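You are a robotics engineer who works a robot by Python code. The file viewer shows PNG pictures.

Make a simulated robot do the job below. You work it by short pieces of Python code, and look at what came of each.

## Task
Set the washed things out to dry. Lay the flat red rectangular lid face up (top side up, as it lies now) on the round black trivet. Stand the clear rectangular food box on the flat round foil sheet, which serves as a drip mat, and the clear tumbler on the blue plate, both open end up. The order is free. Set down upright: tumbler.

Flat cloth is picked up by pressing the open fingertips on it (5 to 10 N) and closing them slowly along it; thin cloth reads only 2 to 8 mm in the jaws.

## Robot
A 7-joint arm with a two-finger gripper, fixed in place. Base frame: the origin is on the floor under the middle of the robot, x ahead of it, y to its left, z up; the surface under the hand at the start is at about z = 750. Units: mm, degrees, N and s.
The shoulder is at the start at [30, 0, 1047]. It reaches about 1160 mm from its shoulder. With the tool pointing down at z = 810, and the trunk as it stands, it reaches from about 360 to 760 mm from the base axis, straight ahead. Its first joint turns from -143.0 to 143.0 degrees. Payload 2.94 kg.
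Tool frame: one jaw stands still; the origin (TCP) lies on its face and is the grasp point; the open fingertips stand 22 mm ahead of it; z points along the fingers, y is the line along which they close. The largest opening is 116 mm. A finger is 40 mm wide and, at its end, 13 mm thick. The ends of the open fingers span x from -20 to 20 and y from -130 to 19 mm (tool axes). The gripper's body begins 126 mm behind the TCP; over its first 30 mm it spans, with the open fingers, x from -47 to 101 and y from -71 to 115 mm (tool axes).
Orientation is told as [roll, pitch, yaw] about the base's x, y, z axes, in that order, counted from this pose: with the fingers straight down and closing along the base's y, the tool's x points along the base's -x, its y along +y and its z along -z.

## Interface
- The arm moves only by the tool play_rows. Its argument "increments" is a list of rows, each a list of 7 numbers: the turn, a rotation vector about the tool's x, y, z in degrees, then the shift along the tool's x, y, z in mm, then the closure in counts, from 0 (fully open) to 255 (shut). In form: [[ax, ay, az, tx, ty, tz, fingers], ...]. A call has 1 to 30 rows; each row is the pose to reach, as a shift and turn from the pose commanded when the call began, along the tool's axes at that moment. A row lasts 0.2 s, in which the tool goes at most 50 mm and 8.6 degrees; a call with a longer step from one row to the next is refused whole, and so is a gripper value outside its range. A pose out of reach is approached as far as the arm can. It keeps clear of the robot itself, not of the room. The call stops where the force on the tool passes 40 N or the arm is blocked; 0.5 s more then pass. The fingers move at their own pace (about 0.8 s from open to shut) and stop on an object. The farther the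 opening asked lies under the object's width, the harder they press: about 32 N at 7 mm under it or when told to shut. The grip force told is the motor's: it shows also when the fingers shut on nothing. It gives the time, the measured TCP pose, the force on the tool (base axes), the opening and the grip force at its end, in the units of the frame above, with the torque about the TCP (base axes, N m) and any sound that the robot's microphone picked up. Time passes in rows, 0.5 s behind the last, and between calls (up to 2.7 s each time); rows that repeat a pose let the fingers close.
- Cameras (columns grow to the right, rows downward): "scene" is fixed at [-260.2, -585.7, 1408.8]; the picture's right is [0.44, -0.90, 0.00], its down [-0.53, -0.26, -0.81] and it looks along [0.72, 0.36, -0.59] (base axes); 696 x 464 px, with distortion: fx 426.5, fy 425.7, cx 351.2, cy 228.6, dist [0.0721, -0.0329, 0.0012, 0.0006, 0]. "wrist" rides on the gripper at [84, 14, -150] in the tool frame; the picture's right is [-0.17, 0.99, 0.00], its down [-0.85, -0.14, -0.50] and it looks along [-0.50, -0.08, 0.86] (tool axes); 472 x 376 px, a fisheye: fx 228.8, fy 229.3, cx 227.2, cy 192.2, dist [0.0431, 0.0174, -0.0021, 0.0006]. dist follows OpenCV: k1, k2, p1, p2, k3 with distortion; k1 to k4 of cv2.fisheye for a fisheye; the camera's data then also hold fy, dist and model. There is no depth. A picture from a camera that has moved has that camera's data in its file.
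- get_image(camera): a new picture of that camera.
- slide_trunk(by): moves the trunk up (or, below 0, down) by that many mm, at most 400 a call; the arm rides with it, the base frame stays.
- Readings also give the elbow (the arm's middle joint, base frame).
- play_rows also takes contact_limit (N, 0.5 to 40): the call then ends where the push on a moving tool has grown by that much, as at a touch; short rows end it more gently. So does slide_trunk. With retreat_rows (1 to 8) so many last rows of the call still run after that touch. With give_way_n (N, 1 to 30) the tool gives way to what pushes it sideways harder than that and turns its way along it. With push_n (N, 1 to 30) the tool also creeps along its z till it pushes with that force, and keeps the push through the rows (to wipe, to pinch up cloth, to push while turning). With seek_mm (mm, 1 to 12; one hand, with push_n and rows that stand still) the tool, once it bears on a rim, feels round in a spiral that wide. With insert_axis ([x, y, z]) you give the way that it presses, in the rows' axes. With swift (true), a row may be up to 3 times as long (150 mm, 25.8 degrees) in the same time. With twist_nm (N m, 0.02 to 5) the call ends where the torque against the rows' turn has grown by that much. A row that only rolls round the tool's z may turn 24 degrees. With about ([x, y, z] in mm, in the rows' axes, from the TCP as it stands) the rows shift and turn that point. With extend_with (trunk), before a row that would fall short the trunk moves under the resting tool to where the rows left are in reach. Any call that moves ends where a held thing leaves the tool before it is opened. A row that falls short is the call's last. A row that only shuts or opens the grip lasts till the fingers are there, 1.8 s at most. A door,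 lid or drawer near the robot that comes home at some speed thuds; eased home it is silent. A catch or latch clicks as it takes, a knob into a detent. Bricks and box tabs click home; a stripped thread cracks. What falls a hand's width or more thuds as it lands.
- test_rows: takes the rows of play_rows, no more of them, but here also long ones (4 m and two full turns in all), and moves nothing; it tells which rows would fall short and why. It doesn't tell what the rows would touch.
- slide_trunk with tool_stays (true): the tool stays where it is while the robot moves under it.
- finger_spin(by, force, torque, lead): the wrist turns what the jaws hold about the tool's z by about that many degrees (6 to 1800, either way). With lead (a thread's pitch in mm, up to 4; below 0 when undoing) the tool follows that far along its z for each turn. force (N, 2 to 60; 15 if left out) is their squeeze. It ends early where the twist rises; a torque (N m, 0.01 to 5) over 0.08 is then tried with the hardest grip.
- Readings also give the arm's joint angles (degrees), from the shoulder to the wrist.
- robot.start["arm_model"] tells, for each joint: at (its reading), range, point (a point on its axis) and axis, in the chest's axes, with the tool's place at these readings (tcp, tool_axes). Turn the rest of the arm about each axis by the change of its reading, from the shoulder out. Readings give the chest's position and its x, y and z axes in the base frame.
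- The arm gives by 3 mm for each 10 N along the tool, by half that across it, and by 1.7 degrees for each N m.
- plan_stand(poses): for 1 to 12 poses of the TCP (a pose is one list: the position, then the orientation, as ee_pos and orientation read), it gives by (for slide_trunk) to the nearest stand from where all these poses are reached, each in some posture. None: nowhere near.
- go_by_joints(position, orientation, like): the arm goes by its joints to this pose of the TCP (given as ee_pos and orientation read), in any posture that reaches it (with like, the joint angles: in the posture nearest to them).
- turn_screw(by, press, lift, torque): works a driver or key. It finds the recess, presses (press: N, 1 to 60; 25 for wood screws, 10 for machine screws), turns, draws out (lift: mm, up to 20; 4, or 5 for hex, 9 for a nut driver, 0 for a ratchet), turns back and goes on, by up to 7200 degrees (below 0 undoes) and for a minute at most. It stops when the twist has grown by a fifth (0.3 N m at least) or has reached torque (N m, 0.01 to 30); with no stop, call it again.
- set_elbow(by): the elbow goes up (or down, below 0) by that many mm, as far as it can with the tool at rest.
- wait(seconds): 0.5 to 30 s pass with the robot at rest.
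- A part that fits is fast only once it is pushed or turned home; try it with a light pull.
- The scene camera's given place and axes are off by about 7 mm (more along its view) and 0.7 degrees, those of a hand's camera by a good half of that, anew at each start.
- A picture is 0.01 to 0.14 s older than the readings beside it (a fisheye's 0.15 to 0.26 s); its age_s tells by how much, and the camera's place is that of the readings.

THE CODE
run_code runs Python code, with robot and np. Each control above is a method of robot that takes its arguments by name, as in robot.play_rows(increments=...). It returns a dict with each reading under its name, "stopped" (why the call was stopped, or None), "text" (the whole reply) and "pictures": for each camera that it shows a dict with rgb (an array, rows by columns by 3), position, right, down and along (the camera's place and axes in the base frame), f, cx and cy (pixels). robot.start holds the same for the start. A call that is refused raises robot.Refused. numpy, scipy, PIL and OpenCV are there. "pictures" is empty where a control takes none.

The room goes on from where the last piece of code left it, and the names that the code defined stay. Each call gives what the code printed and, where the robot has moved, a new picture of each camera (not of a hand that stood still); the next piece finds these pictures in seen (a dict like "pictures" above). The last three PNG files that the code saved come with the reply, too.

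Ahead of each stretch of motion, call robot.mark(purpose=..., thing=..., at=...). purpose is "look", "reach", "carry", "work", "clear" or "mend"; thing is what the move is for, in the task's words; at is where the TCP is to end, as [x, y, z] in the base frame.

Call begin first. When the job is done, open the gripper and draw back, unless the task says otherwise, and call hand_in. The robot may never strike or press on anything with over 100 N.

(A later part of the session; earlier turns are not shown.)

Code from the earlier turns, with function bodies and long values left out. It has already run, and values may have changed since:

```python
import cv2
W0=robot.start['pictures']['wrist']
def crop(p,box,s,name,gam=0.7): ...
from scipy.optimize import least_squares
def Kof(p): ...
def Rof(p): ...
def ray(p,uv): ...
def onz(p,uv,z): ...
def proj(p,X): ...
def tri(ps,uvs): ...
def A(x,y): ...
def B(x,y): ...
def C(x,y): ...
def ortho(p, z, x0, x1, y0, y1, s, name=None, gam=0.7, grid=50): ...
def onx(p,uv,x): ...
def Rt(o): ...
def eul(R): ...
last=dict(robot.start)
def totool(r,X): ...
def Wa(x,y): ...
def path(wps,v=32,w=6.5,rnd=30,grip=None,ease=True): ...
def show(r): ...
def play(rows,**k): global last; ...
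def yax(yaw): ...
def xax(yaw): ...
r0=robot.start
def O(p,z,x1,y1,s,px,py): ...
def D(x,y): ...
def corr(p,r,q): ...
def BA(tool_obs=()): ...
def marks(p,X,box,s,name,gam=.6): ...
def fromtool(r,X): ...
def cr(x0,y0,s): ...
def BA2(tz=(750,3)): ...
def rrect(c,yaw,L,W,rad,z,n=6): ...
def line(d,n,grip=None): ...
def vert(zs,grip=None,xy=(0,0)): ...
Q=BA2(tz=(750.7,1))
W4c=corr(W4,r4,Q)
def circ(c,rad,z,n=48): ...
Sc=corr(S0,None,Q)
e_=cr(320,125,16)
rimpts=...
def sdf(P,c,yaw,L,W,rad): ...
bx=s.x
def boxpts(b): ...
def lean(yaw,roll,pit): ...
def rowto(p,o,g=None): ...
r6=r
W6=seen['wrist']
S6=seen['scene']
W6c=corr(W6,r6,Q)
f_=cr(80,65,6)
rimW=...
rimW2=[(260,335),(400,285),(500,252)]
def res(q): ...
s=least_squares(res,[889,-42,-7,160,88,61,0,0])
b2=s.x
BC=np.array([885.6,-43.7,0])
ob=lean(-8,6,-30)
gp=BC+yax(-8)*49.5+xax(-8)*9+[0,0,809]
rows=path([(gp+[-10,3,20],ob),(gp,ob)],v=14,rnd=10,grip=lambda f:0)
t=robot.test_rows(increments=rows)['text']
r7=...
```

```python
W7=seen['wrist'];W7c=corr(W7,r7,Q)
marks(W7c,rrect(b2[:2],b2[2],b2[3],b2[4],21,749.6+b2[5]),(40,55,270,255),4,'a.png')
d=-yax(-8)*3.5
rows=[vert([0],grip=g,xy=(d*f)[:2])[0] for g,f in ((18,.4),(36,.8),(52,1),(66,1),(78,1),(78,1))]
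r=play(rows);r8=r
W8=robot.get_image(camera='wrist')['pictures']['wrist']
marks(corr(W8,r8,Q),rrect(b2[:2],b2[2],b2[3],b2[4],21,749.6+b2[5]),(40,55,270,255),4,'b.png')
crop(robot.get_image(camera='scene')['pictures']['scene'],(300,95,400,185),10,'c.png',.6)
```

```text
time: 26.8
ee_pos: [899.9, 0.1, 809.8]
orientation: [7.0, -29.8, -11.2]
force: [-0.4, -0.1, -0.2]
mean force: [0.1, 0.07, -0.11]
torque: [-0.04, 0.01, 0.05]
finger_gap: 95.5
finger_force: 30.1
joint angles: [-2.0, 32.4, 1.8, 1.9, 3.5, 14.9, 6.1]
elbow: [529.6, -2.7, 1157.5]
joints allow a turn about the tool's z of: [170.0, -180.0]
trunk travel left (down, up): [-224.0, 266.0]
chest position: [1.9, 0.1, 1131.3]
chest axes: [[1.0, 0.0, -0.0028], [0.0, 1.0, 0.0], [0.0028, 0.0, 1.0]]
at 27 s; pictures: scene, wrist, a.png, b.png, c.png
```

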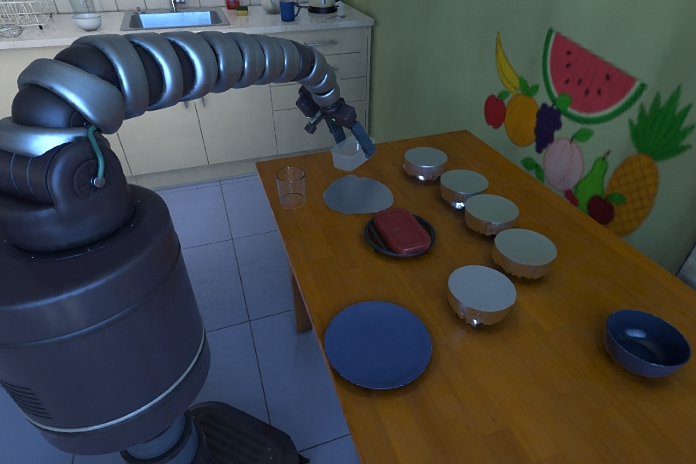

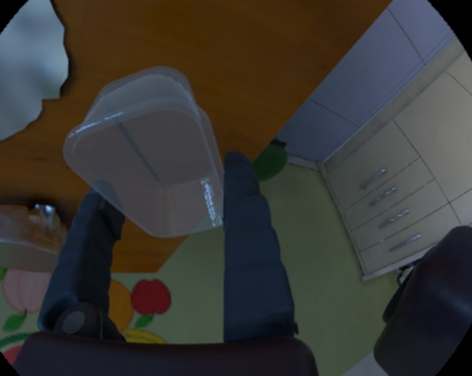

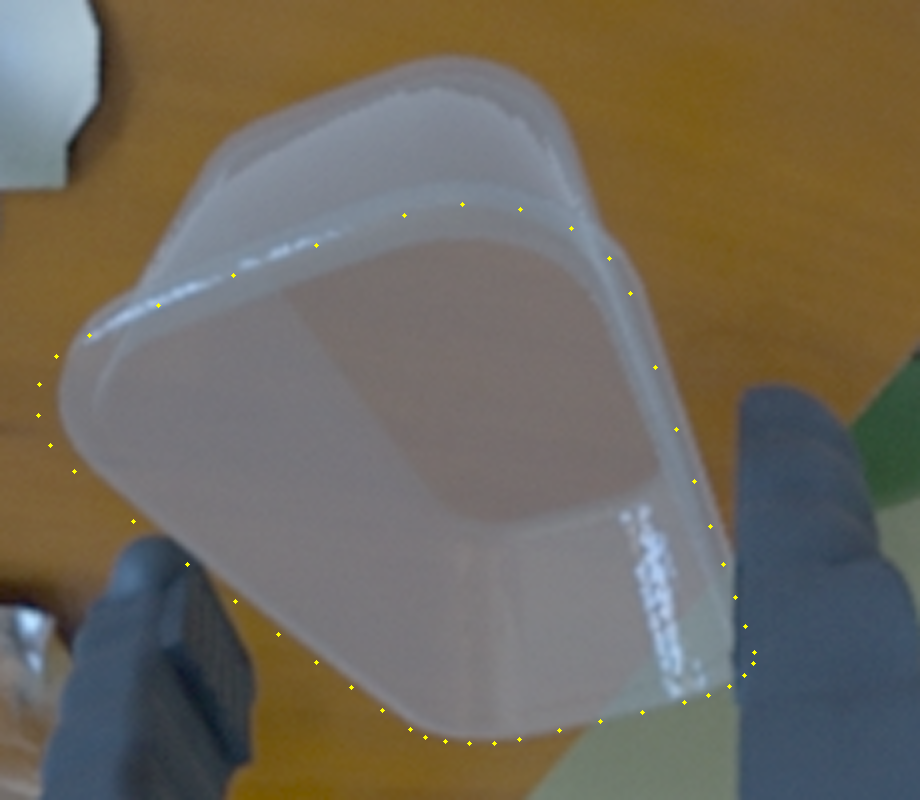

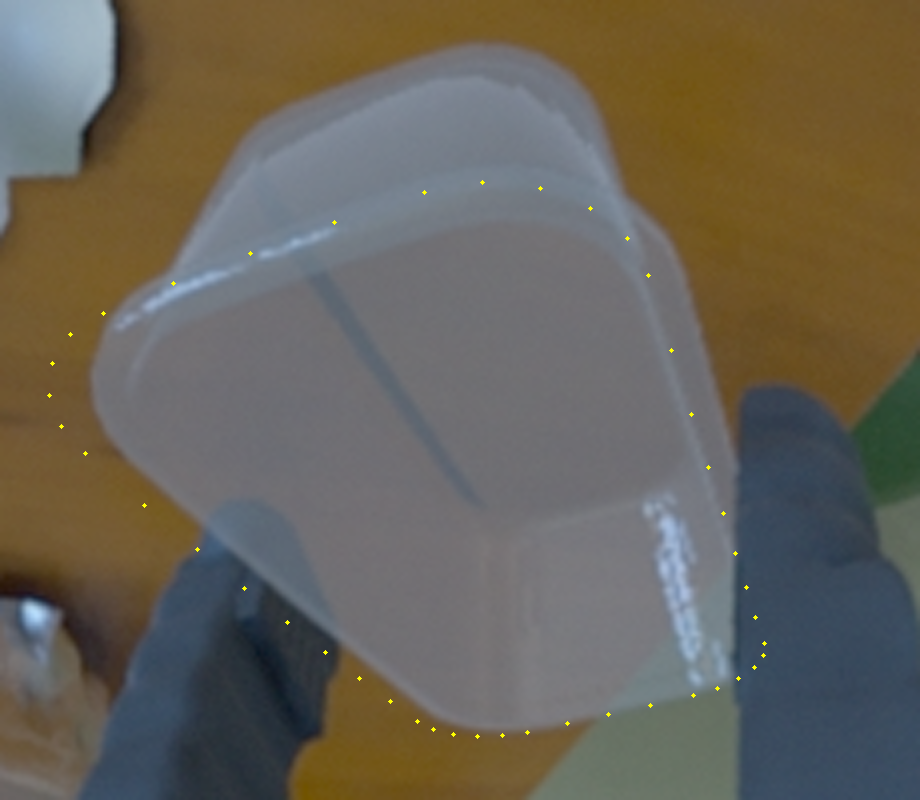

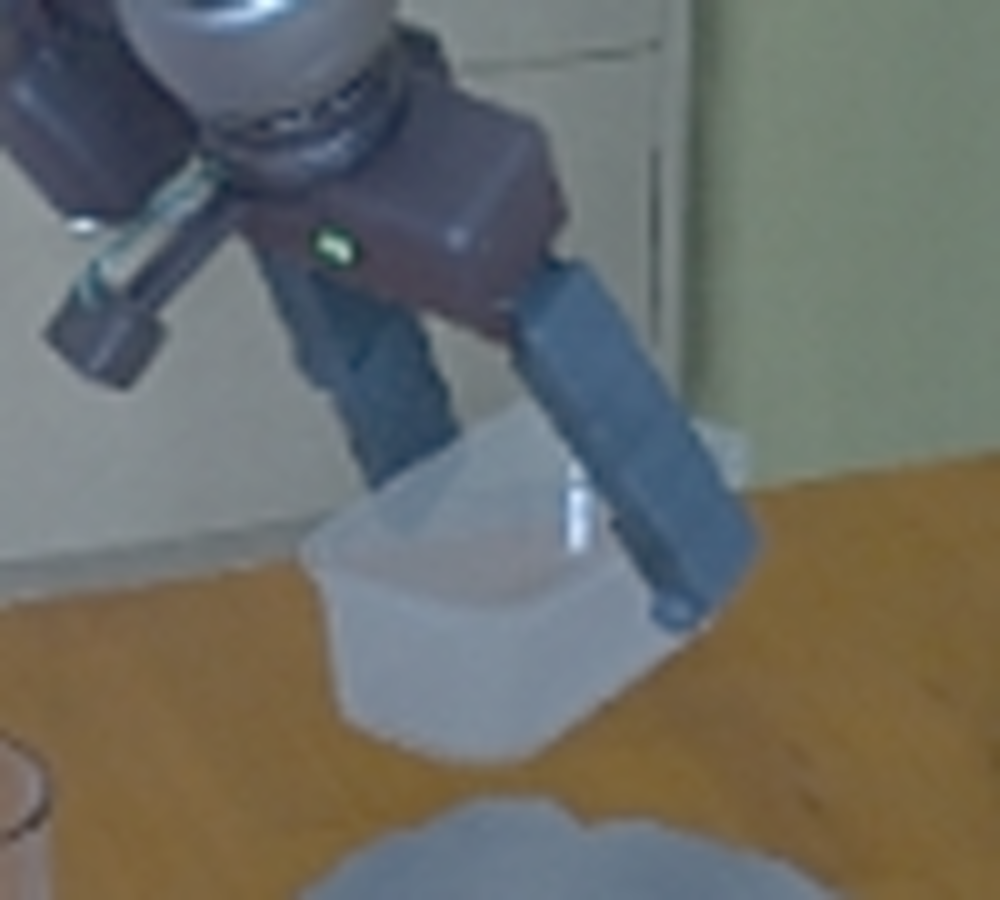

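```python
FC=np.array([709,-146,0.]);cur=np.array(last['ee_pos'])
fp=FC+yax(-8)*45+xax(-8)*6+[0,0,cur[2]]
robot.mark(purpose='carry',thing='clear food box',at=fp.tolist())
rows=path([(cur+[-3,0,42],ob),(fp+[8,5,42],ob),(fp+[0,0,16],ob)],v=24,rnd=22)
t=robot.test_rows(increments=rows)['text'];print(fp,len(rows),t)
if 'every row' in t: r=play(rows);r9=r
```

```text
[ 721.2 -102.3  809.8] 13 every row is in reach
time: 29.8
ee_pos: [720.2, -101.5, 823.7]
orientation: [7.1, -29.9, -11.8]
force: [-0.4, 0.3, -0.4]
torque: [0.06, -0.03, -0.01]
finger_gap: 95.5
finger_force: 29.6
joint angles: [-4.3, 20.5, 16.9, 21.3, 8.8, 0.8, -28.7]
elbow: [441.7, -105.2, 1281.0]
joints allow a turn about the tool's z of: [280.0, -170.0]
trunk travel left (down, up): [-224.0, 266.0]
chest position: [1.3, -0.4, 1131.4]
chest axes: [[1.0, 0.0, -0.0022], [0.0, 1.0, 0.0005], [0.0022, -0.0005, 1.0]]
at 30 s; pictures: scene, wrist
```

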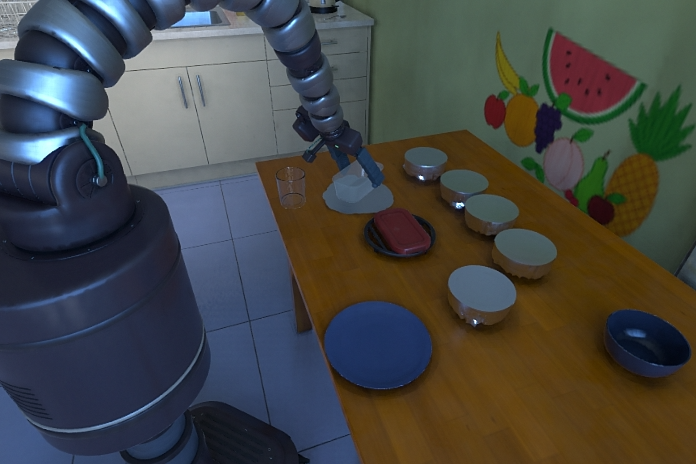

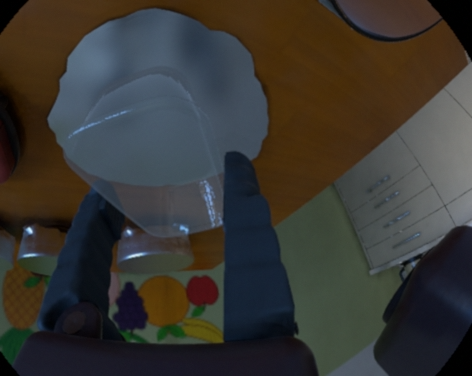

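```python
W9=seen['wrist'];S9=seen['scene'];W9c=corr(W9,r9,Q)
ortho(W9c,750.6,560,860,-300,0,3,'b.png',grid=20)
bc=np.array(r9['ee_pos'])-yax(-8)*45-xax(-8)*6;print(bc)
marks(corr(S9,None,Q),np.r_[rrect(bc,-8,158,87,21,813+14),rrect(bc,-8,136,66,18,751+14)],(305,135,415,225),9,'c.png')
marks(W9c,np.r_[rrect(bc,-8,158,87,21,812+14),rrect(bc,-8,136,66,18,751+14)],(40,0,280,255),4,'a.png')
```

```text
[ 708.  -145.2  823.7]
at 30 s; pictures: b.png, c.png, a.png
```

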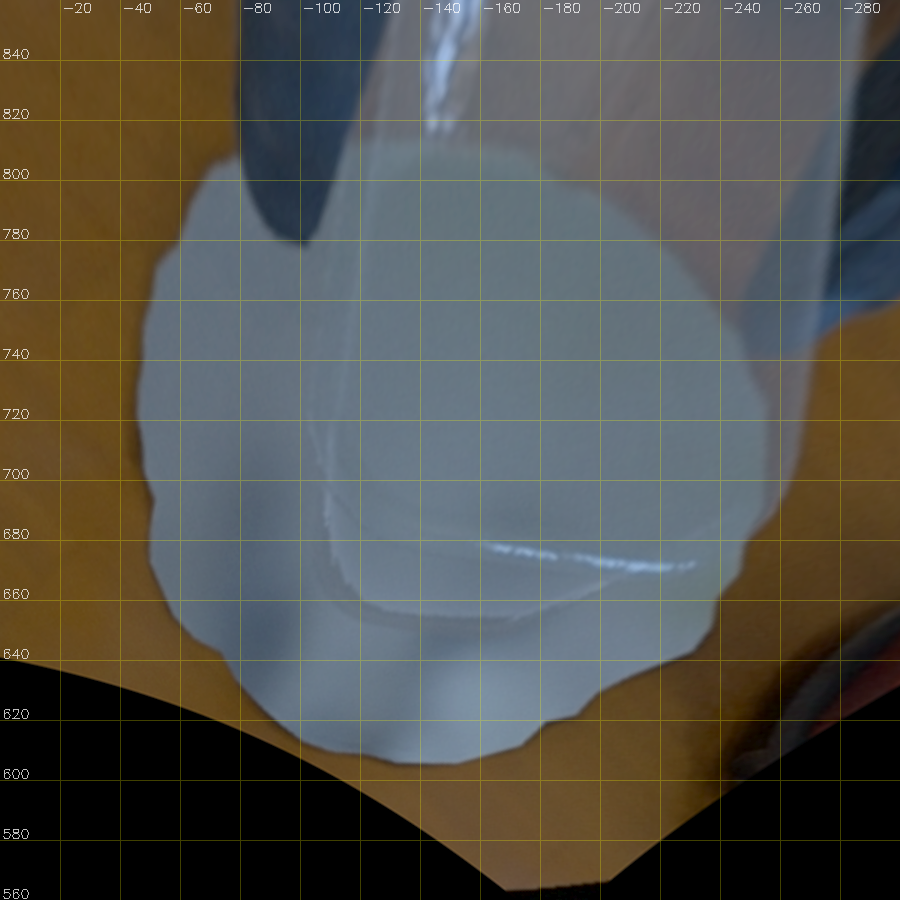

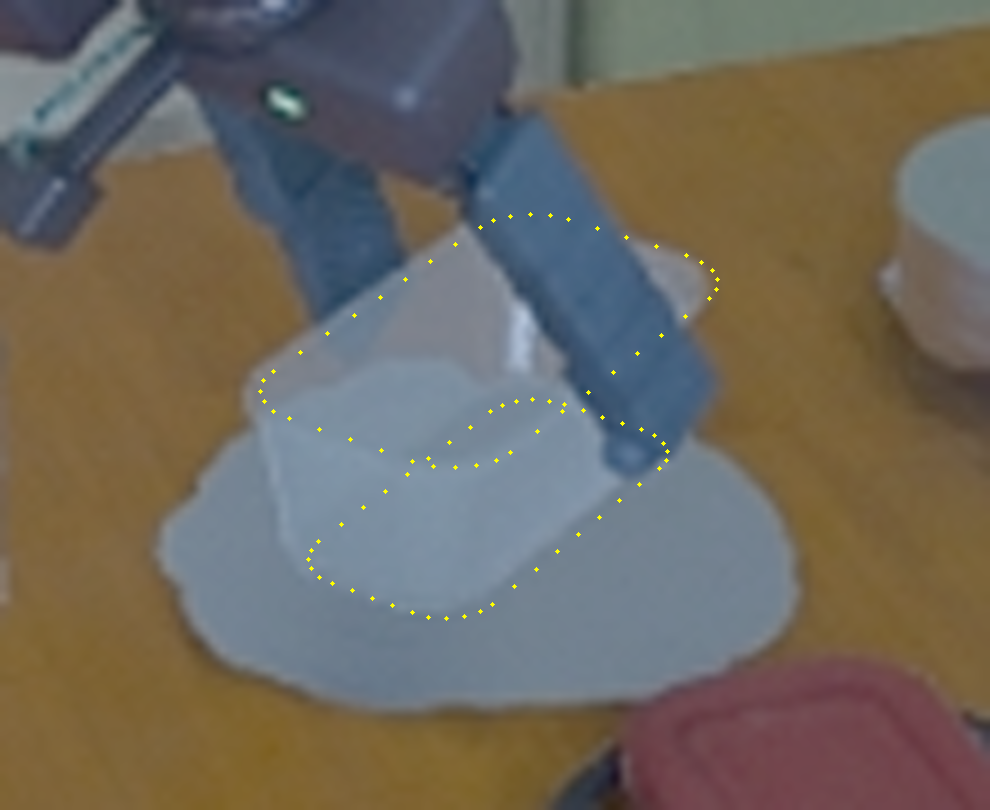

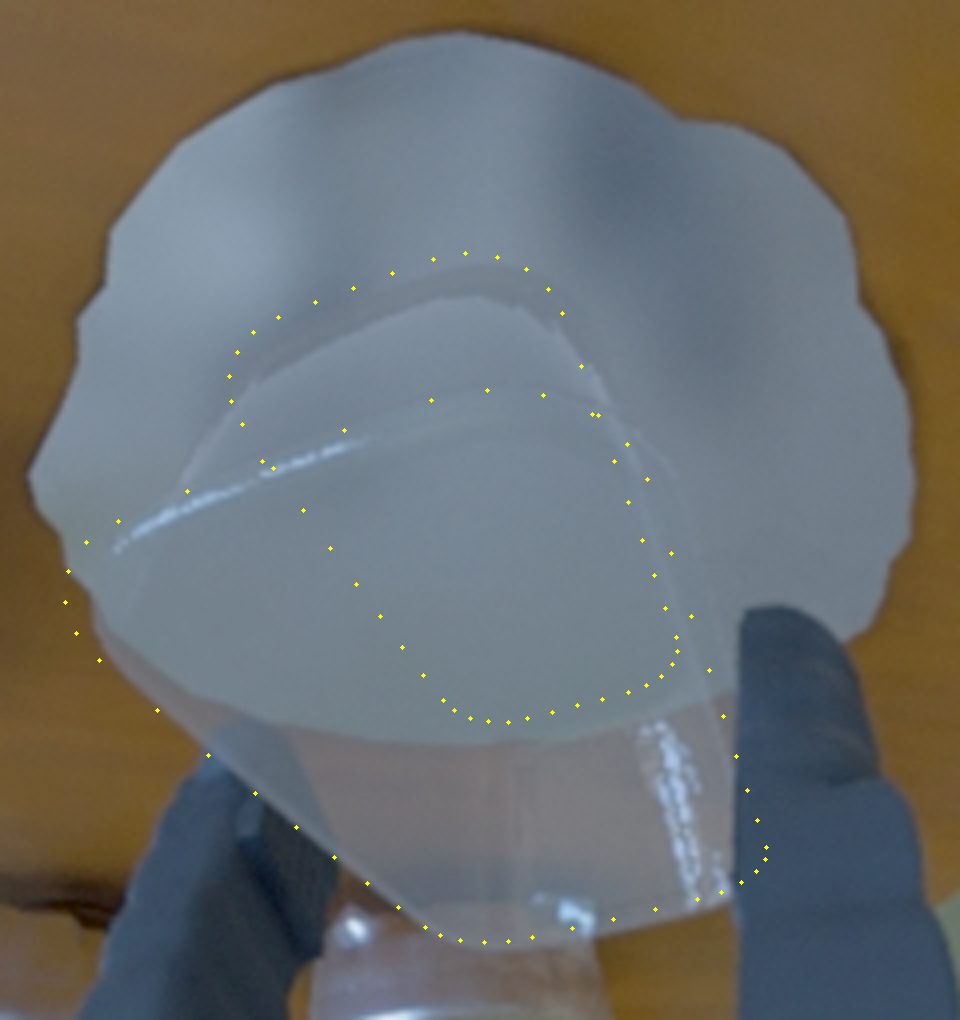

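```python
z0=last['ee_pos'][2];d=np.array([-1,-4.])
zs=[820,816.5,814,812.3,810.8,809.4,808,806.6,805.2,803.8]
rows=[vert([z-z0],xy=d*min(1,(i+1)/2))[0] for i,z in enumerate(zs)]
r=play(rows,contact_limit=2.5);r10=r
crop(robot.get_image(camera='scene')['pictures']['scene'],(305,135,415,225),9,'c.png',.6)
```

```text
time: 32.1
ee_pos: [720.9, -105.5, 810.5]
orientation: [6.8, -30.0, -11.5]
force: [0.0, -0.9, -0.1]
torque: [0.05, 0.03, 0.0]
finger_gap: 95.5
finger_force: 30.5
joint angles: [-7.6, 21.1, 19.9, 20.7, 7.3, 0.8, -30.4]
elbow: [443.7, -107.3, 1260.8]
joints allow a turn about the tool's z of: [290.0, -150.0]
trunk travel left (down, up): [-224.0, 266.0]
chest position: [1.2, -0.4, 1131.3]
chest axes: [[1.0, 0.0, -0.0022], [0.0, 1.0, 0.0004], [0.0022, -0.0004, 1.0]]
stopped in row 9: the force on the tool changed by as much as was asked; the commanded pose now lies on the row's line, as far along as the tool got
at 32 s; pictures: scene, wrist, c.png
```

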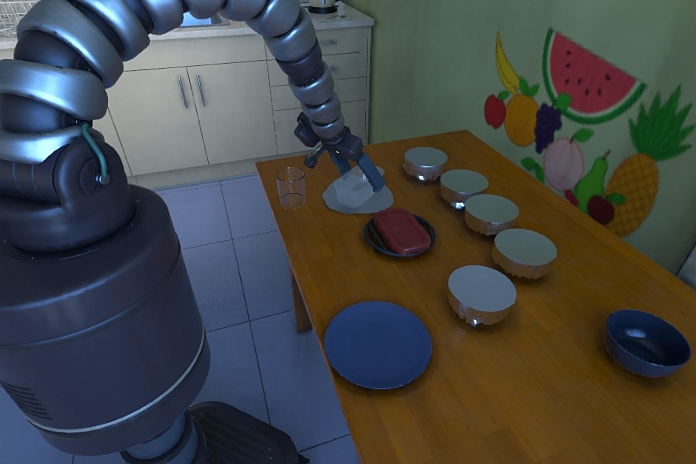

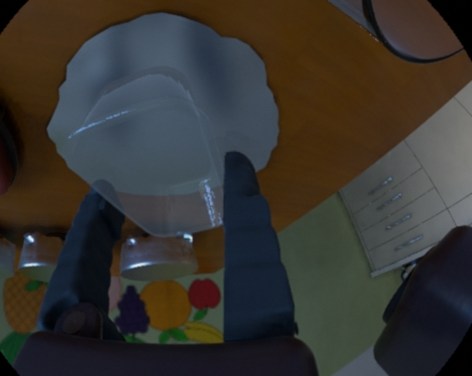

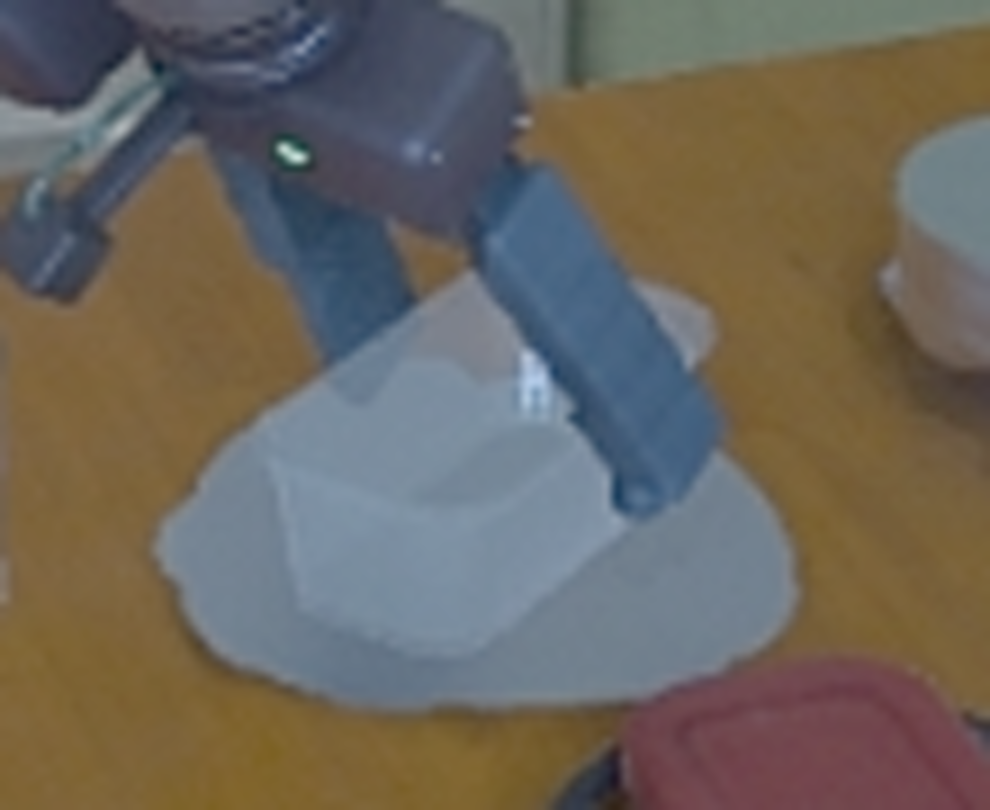

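```python
W10=seen['wrist'];W10c=corr(W10,r10,Q)
tum=np.r_[circ([583,3],41,846,24),circ([583,3],35,751,24)]
marks(Sc,tum,(265,155,320,220),14,'a.png')
marks(W4c,tum,(315,250,405,345),10,'b.png')
marks(W10c,np.r_[circ([583,3],41,846,48)],(312,0,472,90),6,'c.png')
```

```text
at 32 s; pictures: a.png, b.png, c.png
```

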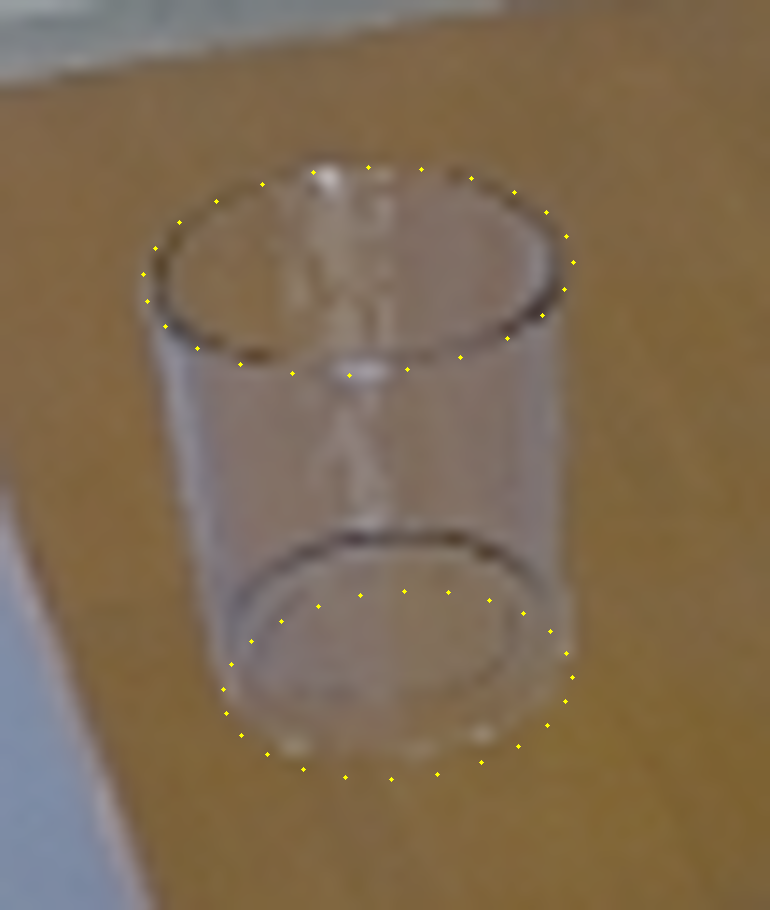

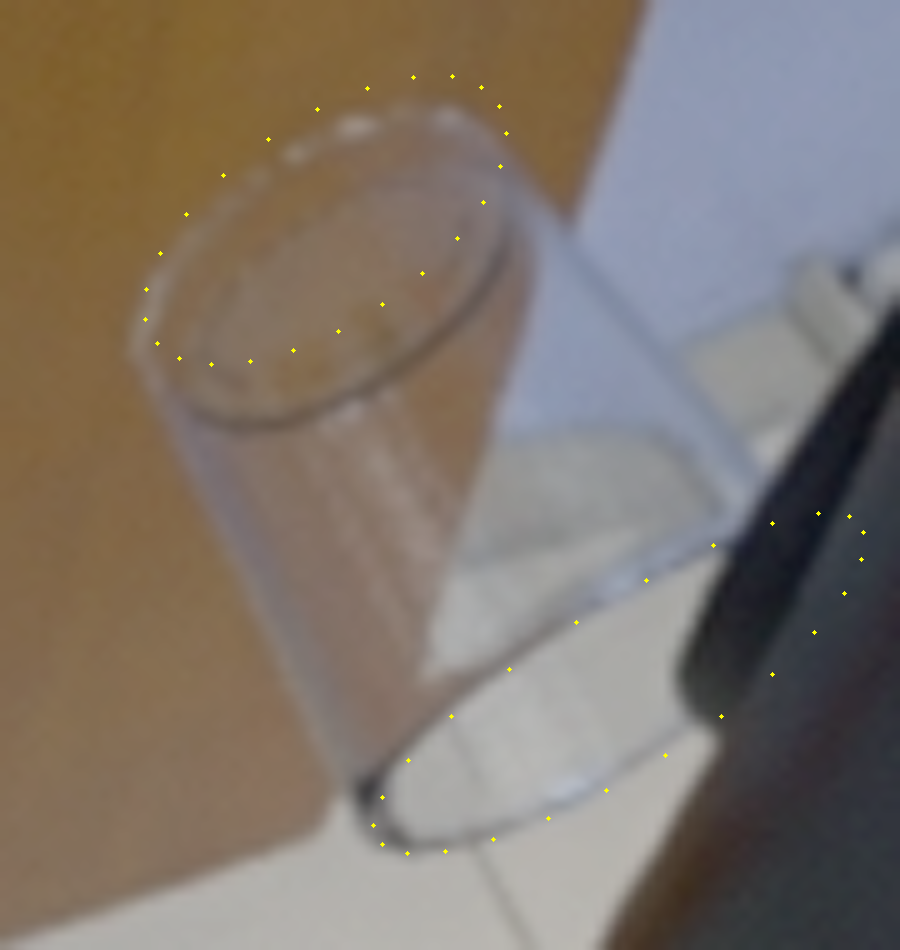

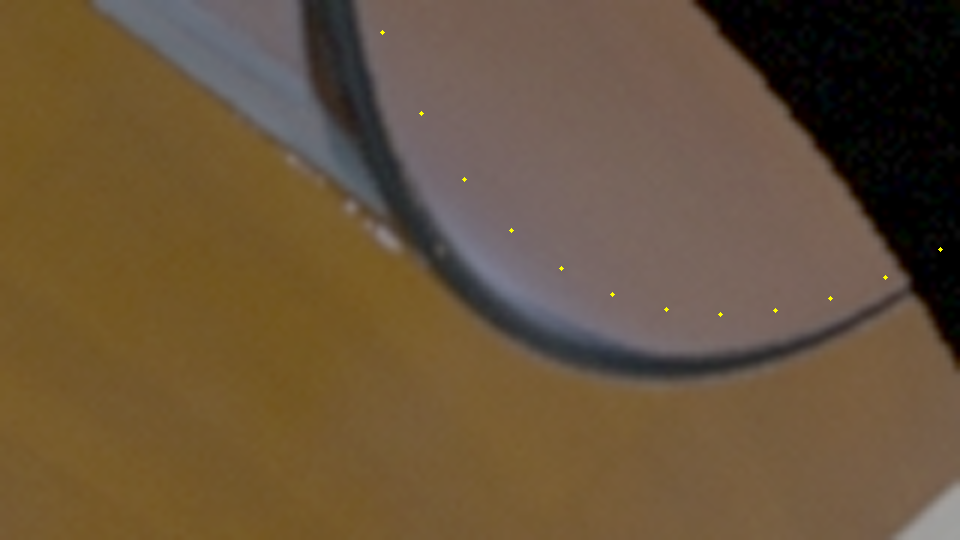

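```python
cur=np.array(last['ee_pos']);v=yax(-8)
UC=np.array([587,2,0.]);ot=[7,0,-8]
pre=UC+v*50+[0,0,882]
rel=[vert([0],grip=30)[0],vert([0],grip=0)[0],vert([0],grip=0,xy=(v*2)[:2])[0],vert([5],grip=0,xy=(v*5-xax(-8)*2)[:2])[0],vert([17],grip=0,xy=(v*6-xax(-8)*8)[:2])[0]]
wps=lambda c:[(c+[-20,3,58],ob),(pre+[14,-20,20],lean(-8,7,-3)),(pre,ot)]
print(robot.test_rows(increments=rel+[rowto(p,o,0) for p,o in wps(cur+[-8,7,17])])['text'])
robot.mark(purpose='clear',thing='clear food box',at=(cur+[-28,10,75]).tolist())
r=play(rel)
robot.mark(purpose='reach',thing='clear tumbler',at=(UC+v*44+[0,0,837]).tolist())
r=play(path(wps(np.array(last['ee_pos'])),v=28,rnd=22,grip=0));r11=r
```

```text
every row is in reach
time: 34.2
ee_pos: [713.9, -97.1, 826.5]
orientation: [6.8, -30.0, -11.6]
force: [-0.1, 0.3, -0.4]
torque: [-0.03, 0.0, -0.02]
finger_gap: 115.5
finger_force: 0.0
joint angles: [-3.0, 20.1, 15.7, 22.2, 8.5, 0.0, -27.4]
elbow: [440.0, -106.9, 1286.3]
joints allow a turn about the tool's z of: [300.0, -200.0]
trunk travel left (down, up): [-224.0, 266.0]
chest position: [1.2, -0.4, 1131.3]
chest axes: [[1.0, 0.0002, -0.0022], [-0.0002, 1.0, 0.0004], [0.0022, -0.0004, 1.0]]
time: 36.9
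ee_pos: [592.9, 49.8, 881.1]
orientation: [7.1, -0.3, -8.2]
force: [-0.4, -0.7, 0.7]
torque: [-0.01, 0.05, 0.01]
finger_gap: 115.5
finger_force: 0.1
joint angles: [3.5, 17.3, -4.7, 21.1, 18.6, 14.4, -1.5]
elbow: [444.9, 15.2, 1364.3]
joints allow a turn about the tool's z of: [170.0, -180.0]
trunk travel left (down, up): [-224.0, 266.0]
chest position: [1.2, 0.2, 1131.4]
chest axes: [[1.0, 0.0, -0.0021], [0.0, 1.0, -0.0001], [0.0021, 0.0001, 1.0]]
at 37 s; pictures: scene, wrist
```

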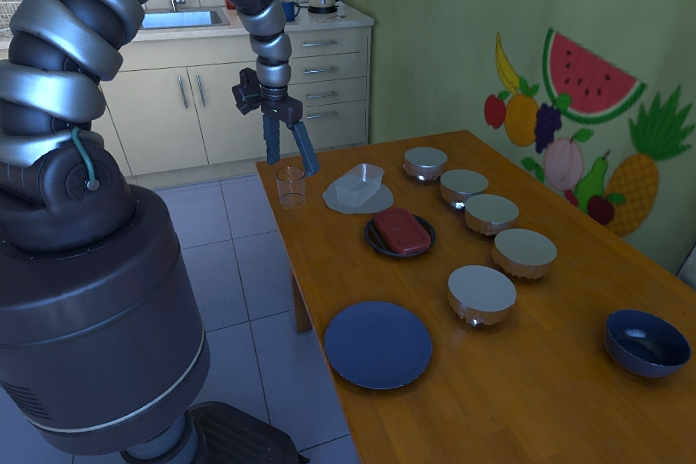

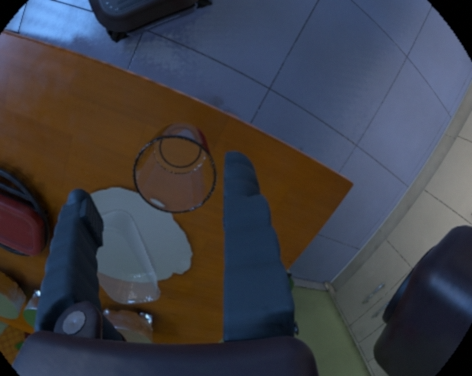

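```python
W11=seen['wrist'];W11c=corr(W11,r11,Q)
def darkring(p,c,rad,z,span=6,angs=None):
    g=cv2.GaussianBlur(p['rgb'].astype(np.float32).sum(2),(0,0),.6);out=[]
    from scipy.ndimage import map_coordinates
    for a in (np.linspace(0,2*np.pi,48,endpoint=False) if angs is None else angs):
        rs=np.linspace(rad-span,rad+span,61);uv=proj(p,np.c_[c[0]+rs*np.cos(a),c[1]+rs*np.sin(a),np.full(61,z)])
        val=map_coordinates(g,[uv[:,1],uv[:,0]],order=3);out.append(uv[np.argmin(val)])
    return np.array(out)
ring=darkring(W11c,UC,40,845)
g_=cr(265,155,14);h_=cr(315,250,10);i_=cr(312,0,6)
obs=[(W11c,ring,.4),(Sc,[g_(*p) for p in [(160,280),(180,325),(245,358),(450,350),(530,315),(555,262),(505,192),(215,205)]],2.),
 (W4c,[h_(*p) for p in [(370,795),(400,838),(480,838),(600,790),(430,725),(520,658)]],2.),(W10c,[i_(*p) for p in [(352,70),(385,180),(460,280),(570,350),(680,368),(800,342)]],1.5)]
def res(q): return np.concatenate([(np.linalg.norm(onz(p,uv,q[3])[:,:2]-q[:2],axis=1)-q[2])/sg for p,uv,sg in obs])
s=least_squares(res,[587,2,40,845],loss='soft_l1');print(s.x,np.abs(s.fun).mean());tu=s.x
print('in tool',totool(r11,[tu[0],tu[1],tu[3]]))
marks(W11c,np.r_[circ(tu,tu[2],tu[3]),circ(tu,35,751,24)],(115,105,275,235),7,'a.png')
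ortho(corr(W0,r0,Q),767,110,360,-530,-280,3.5,'b.png',grid=20);ortho(Sc,767,110,360,-530,-280,3.5,'c.png',grid=20);
```

```text
[589.9   5.6  38.7 843.7] 3.722018850720133
in tool [ -3.1 -48.4  31.7]
at 37 s; pictures: a.png, b.png, c.png
```

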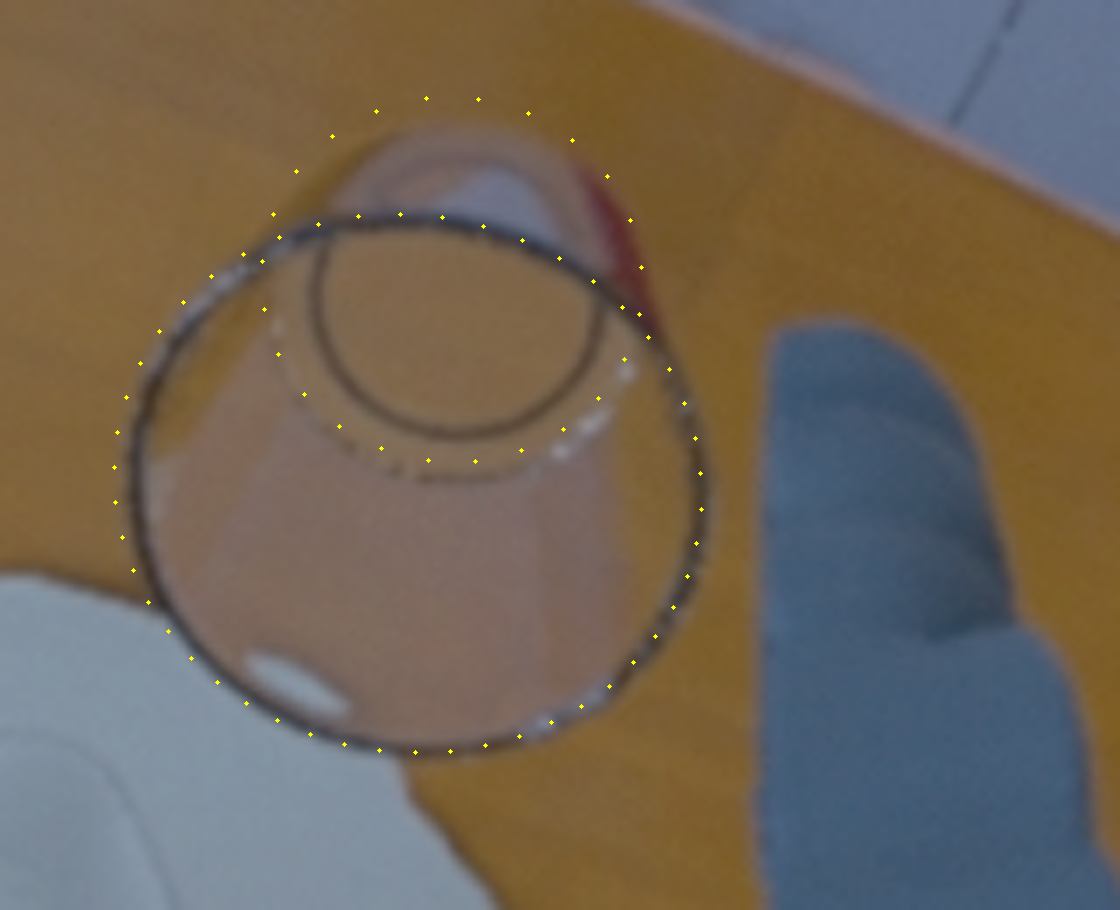

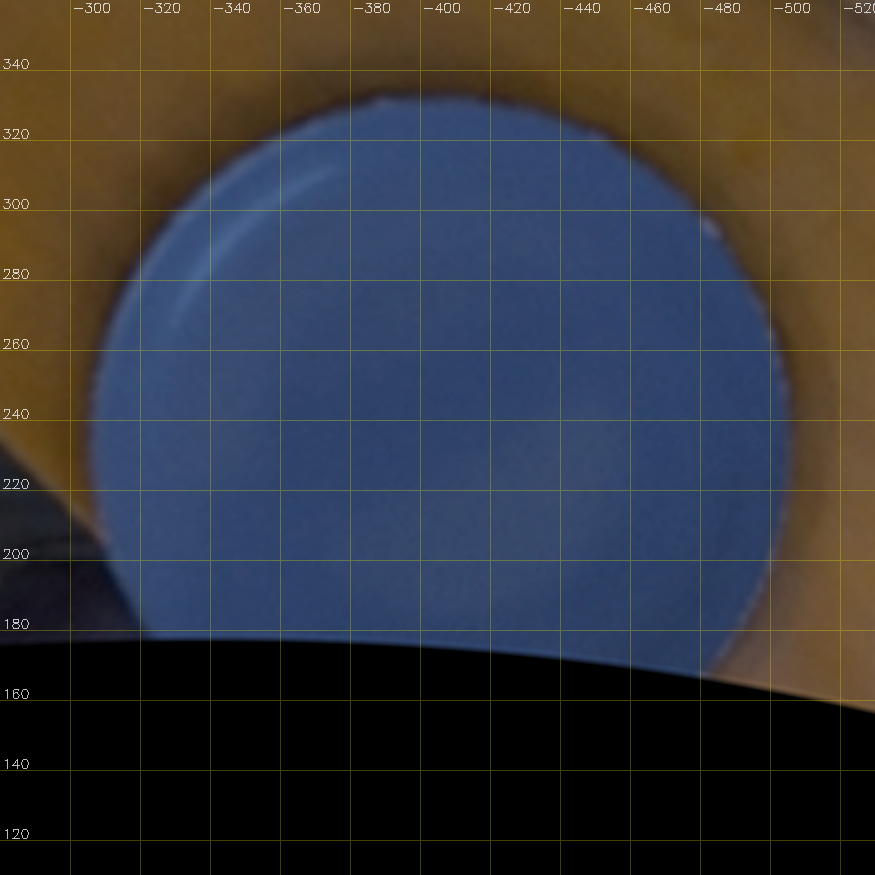

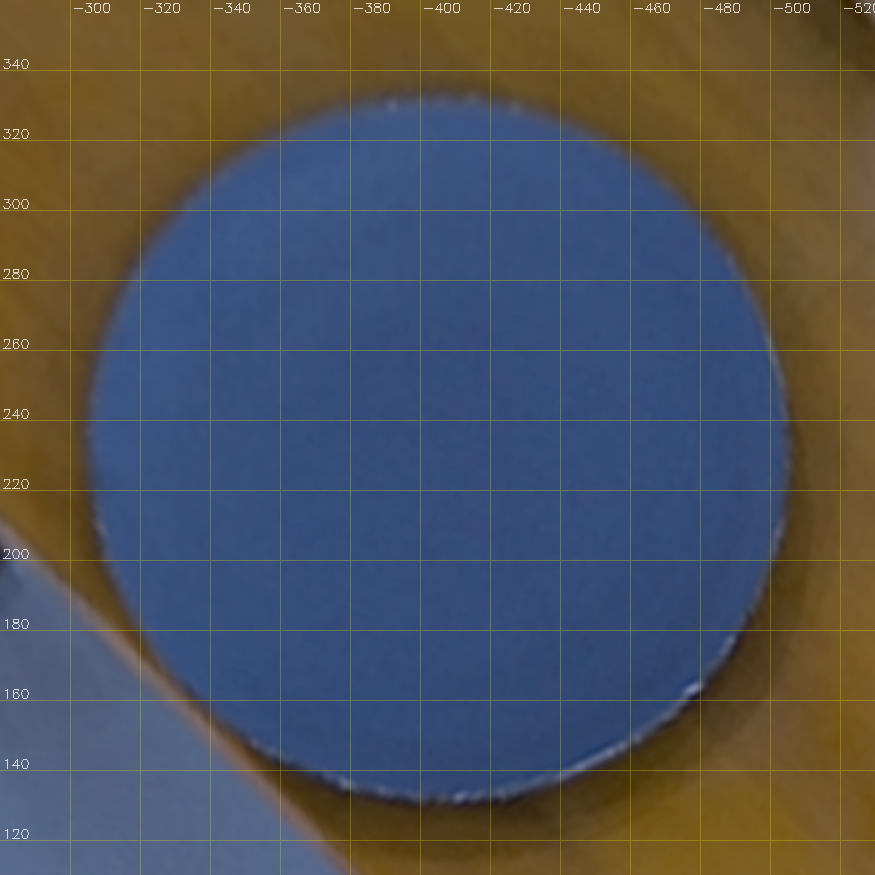

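```python
ring=darkring(W11c,[590,7.2],37.8,843.7,span=2.5)
obs[0]=(W11c,ring,.4)
for z in (838,841,844,847):
    X=onz(W11c,ring,z);s=least_squares(lambda q:np.linalg.norm(X[:,:2]-q[:2],axis=1)-q[2],[590,6,38],loss='soft_l1');print(z,s.x,np.abs(s.fun).mean().round(2))
s=least_squares(res,[587,2,40,845],loss='soft_l1');print(s.x,np.abs(s.fun).mean(),s.fun[48:]);tu=s.x
# base ring: dark inner circle and outer foot
j_=cr(115,105,7)
X=onz(W11c,[j_(*p) for p in [(316,290),(335,370),(390,420),(455,436),(530,418),(585,365),(602,310)]],761)
print(least_squares(lambda q:np.linalg.norm(X[:,:2]-q[:2],axis=1)-q[2],[590,6,30]).x)
X=onz(W11c,[j_(*p) for p in [(278,335),(300,405),(350,452),(440,480),(500,476),(562,452),(595,422),(628,370)]],751)
print(least_squares(lambda q:np.linalg.norm(X[:,:2]-q[:2],axis=1)-q[2],[590,6,30]).x)
marks(W11c,np.r_[circ(tu,tu[2],tu[3]),circ(tu,35,751,24)],(115,105,275,235),7,'a.png')
```

```text
838 [593.2   5.5  39. ] 0.59
841 [592.    6.3  38.4] 0.59
844 [590.7   7.1  37.8] 0.58
847 [589.5   7.9  37.2] 0.57
[591.2   6.9  38.  842.9] 1.3541350138483665 [ 0.8  1.7  2.3  1.1  1.  -0.7 -0.6  0.4 -0.7 -2.3  0.3  2.8 -0.2 -0.3
  2.3  2.5  2.   1.4  1.   0.5]
[590.6   7.4  25.5]
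[595.3   4.1  33.8]
at 37 s; pictures: a.png
```

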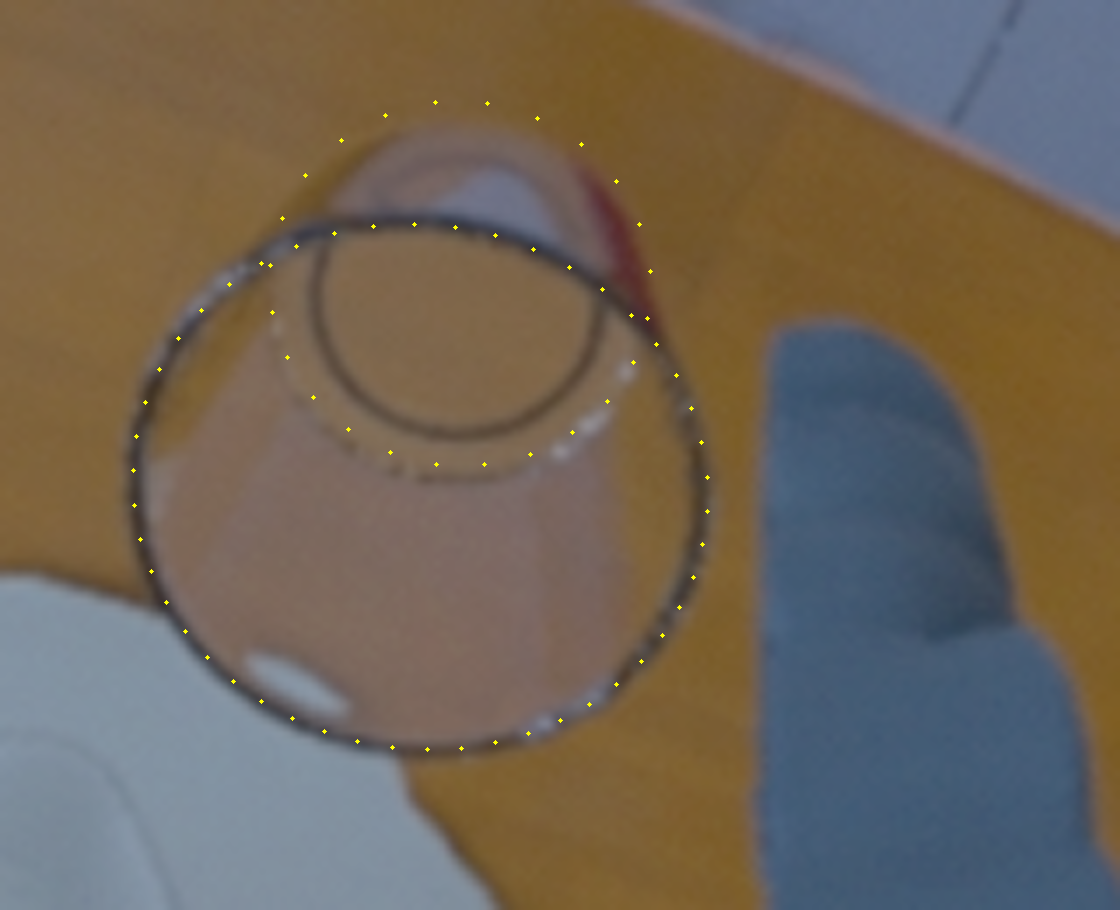

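```python
UC=np.array([591.5,6,0.]);gp=UC+v*43+[0,0,834]
r=play(path([(gp+v*1.5+[0,0,24],ot),(gp,ot)],v=12,rnd=8,grip=lambda f:25*f));r12=r
W12=robot.get_image(camera='wrist')['pictures']['wrist'];W12c=corr(W12,r12,Q)
marks(W12c,circ(UC,39.5,842),(70,125,270,295),5,'a.png')
crop(robot.get_image(camera='scene')['pictures']['scene'],(245,130,335,220),10,'c.png',.6)
```

```text
time: 38.3
ee_pos: [596.2, 49.8, 835.6]
orientation: [7.1, 0.7, -8.1]
force: [-0.2, 0.4, 0.0]
torque: [-0.01, -0.01, -0.02]
finger_gap: 104.2
finger_force: 0.0
joint angles: [3.5, 19.4, -4.4, 20.3, 18.0, 13.5, -1.7]
elbow: [461.1, 10.9, 1319.4]
joints allow a turn about the tool's z of: [170.0, -180.0]
trunk travel left (down, up): [-224.0, 266.0]
chest position: [1.3, 0.2, 1131.3]
chest axes: [[1.0, 0.0, -0.0022], [0.0, 1.0, -0.0001], [0.0022, 0.0001, 1.0]]
at 38 s; pictures: scene, wrist, a.png, c.png
```

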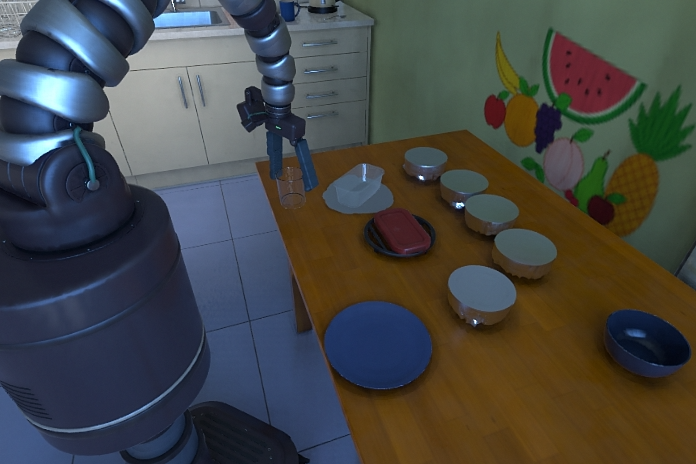

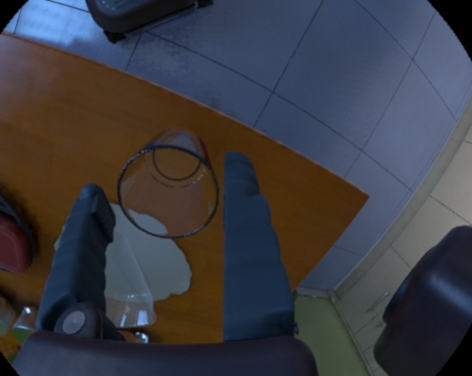

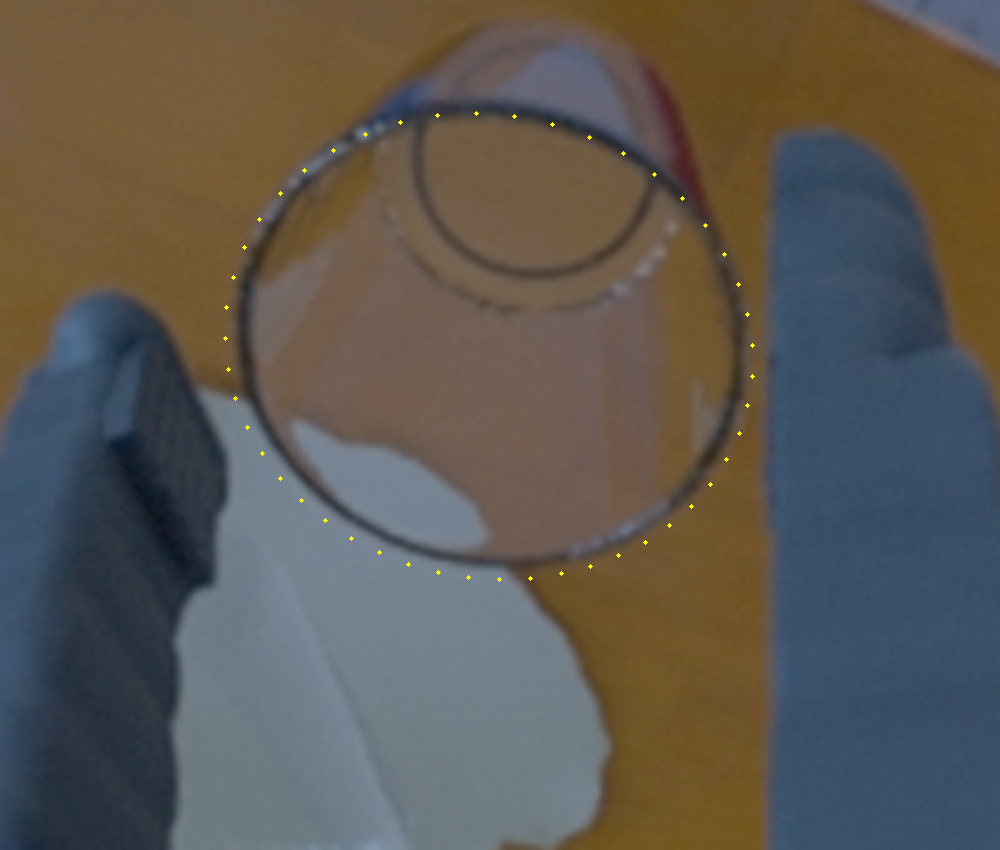

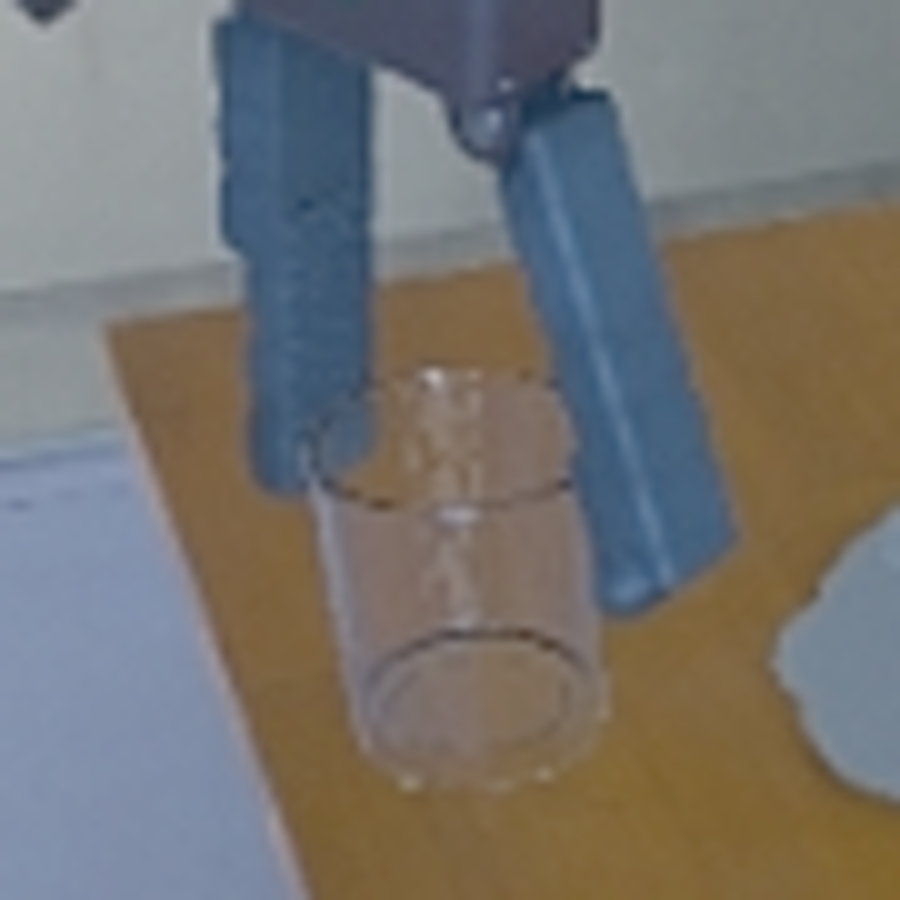

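```python
k_=cr(70,125,5)
X=onz(W12c,[k_(*p) for p in [(243,330),(290,468),(400,542),(500,562),(680,495),(738,350),(690,195),(500,107),(330,155)]],842)
c12=least_squares(lambda q:np.linalg.norm(X[:,:2]-q[:2],axis=1)-q[2],[590,6,38]).x;print(c12)
ring12=darkring(W12c,c12[:2],c12[2],842,span=2)
for z in (836,839,842,845):
    out=[]
    for p,rg in ((W11c,ring),(W12c,ring12)):
        X=onz(p,rg,z);out.append(least_squares(lambda q:np.linalg.norm(X[:,:2]-q[:2],axis=1)-q[2],[590,6,38],loss='soft_l1').x)
    c=out[1];e=np.array([c[0],c[1],z])+v*(c[2]+1.2)
    print(z,out,'edge in tool',totool(r12,e),'other',totool(r12,e-2*v*(c[2]+1.2)))
# fixed pad silhouette in the tool frame
for uv in [k_(768,360),k_(766,470),k_(768,540),k_(772,200)]:
    d=ray(W12c,[uv])[0]@Rt(r12['orientation']);o=totool(r12,W12c['position'])
    print([ (o+d*(x-o[0])/d[0]).round(1).tolist() for x in (20,14,0)])
```

```text
[589.6   7.4  37.8]
836 [array([594. ,   4.9,  39.4]), array([593.1,   5.4,  39.1])] edge in tool [-3.1 -4.  -0.9] other [ -3.2 -84.  -10.9]
839 [array([592.8,   5.7,  38.8]), array([591.6,   6.5,  38.3])] edge in tool [-1.5 -3.6 -3.9] other [ -1.6 -82.  -13.7]
842 [array([591.6,   6.5,  38.2]), array([590.2,   7.5,  37.6])] edge in tool [ 0.1 -3.2 -6.8] other [  0.  -80.1 -16.4]
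845 [array([590.3,   7.3,  37.6]), array([588.7,   8.5,  36.8])] edge in tool [ 1.7 -2.8 -9.8] other [  1.6 -78.2 -19.2]
[[20.0, 3.6, -54.9], [14.0, 2.5, -45.0], [0.0, -0.3, -22.0]]
[[20.0, 3.7, -72.8], [14.0, 2.5, -64.7], [0.0, -0.2, -46.0]]
[[20.0, 4.0, -82.0], [14.0, 2.8, -74.9], [0.0, 0.1, -58.3]]
[[20.0, 3.7, -15.9], [14.0, 2.5, -2.0], [0.0, -0.2, 30.4]]
at 38 s; pictures: none, as the robot has not moved
```

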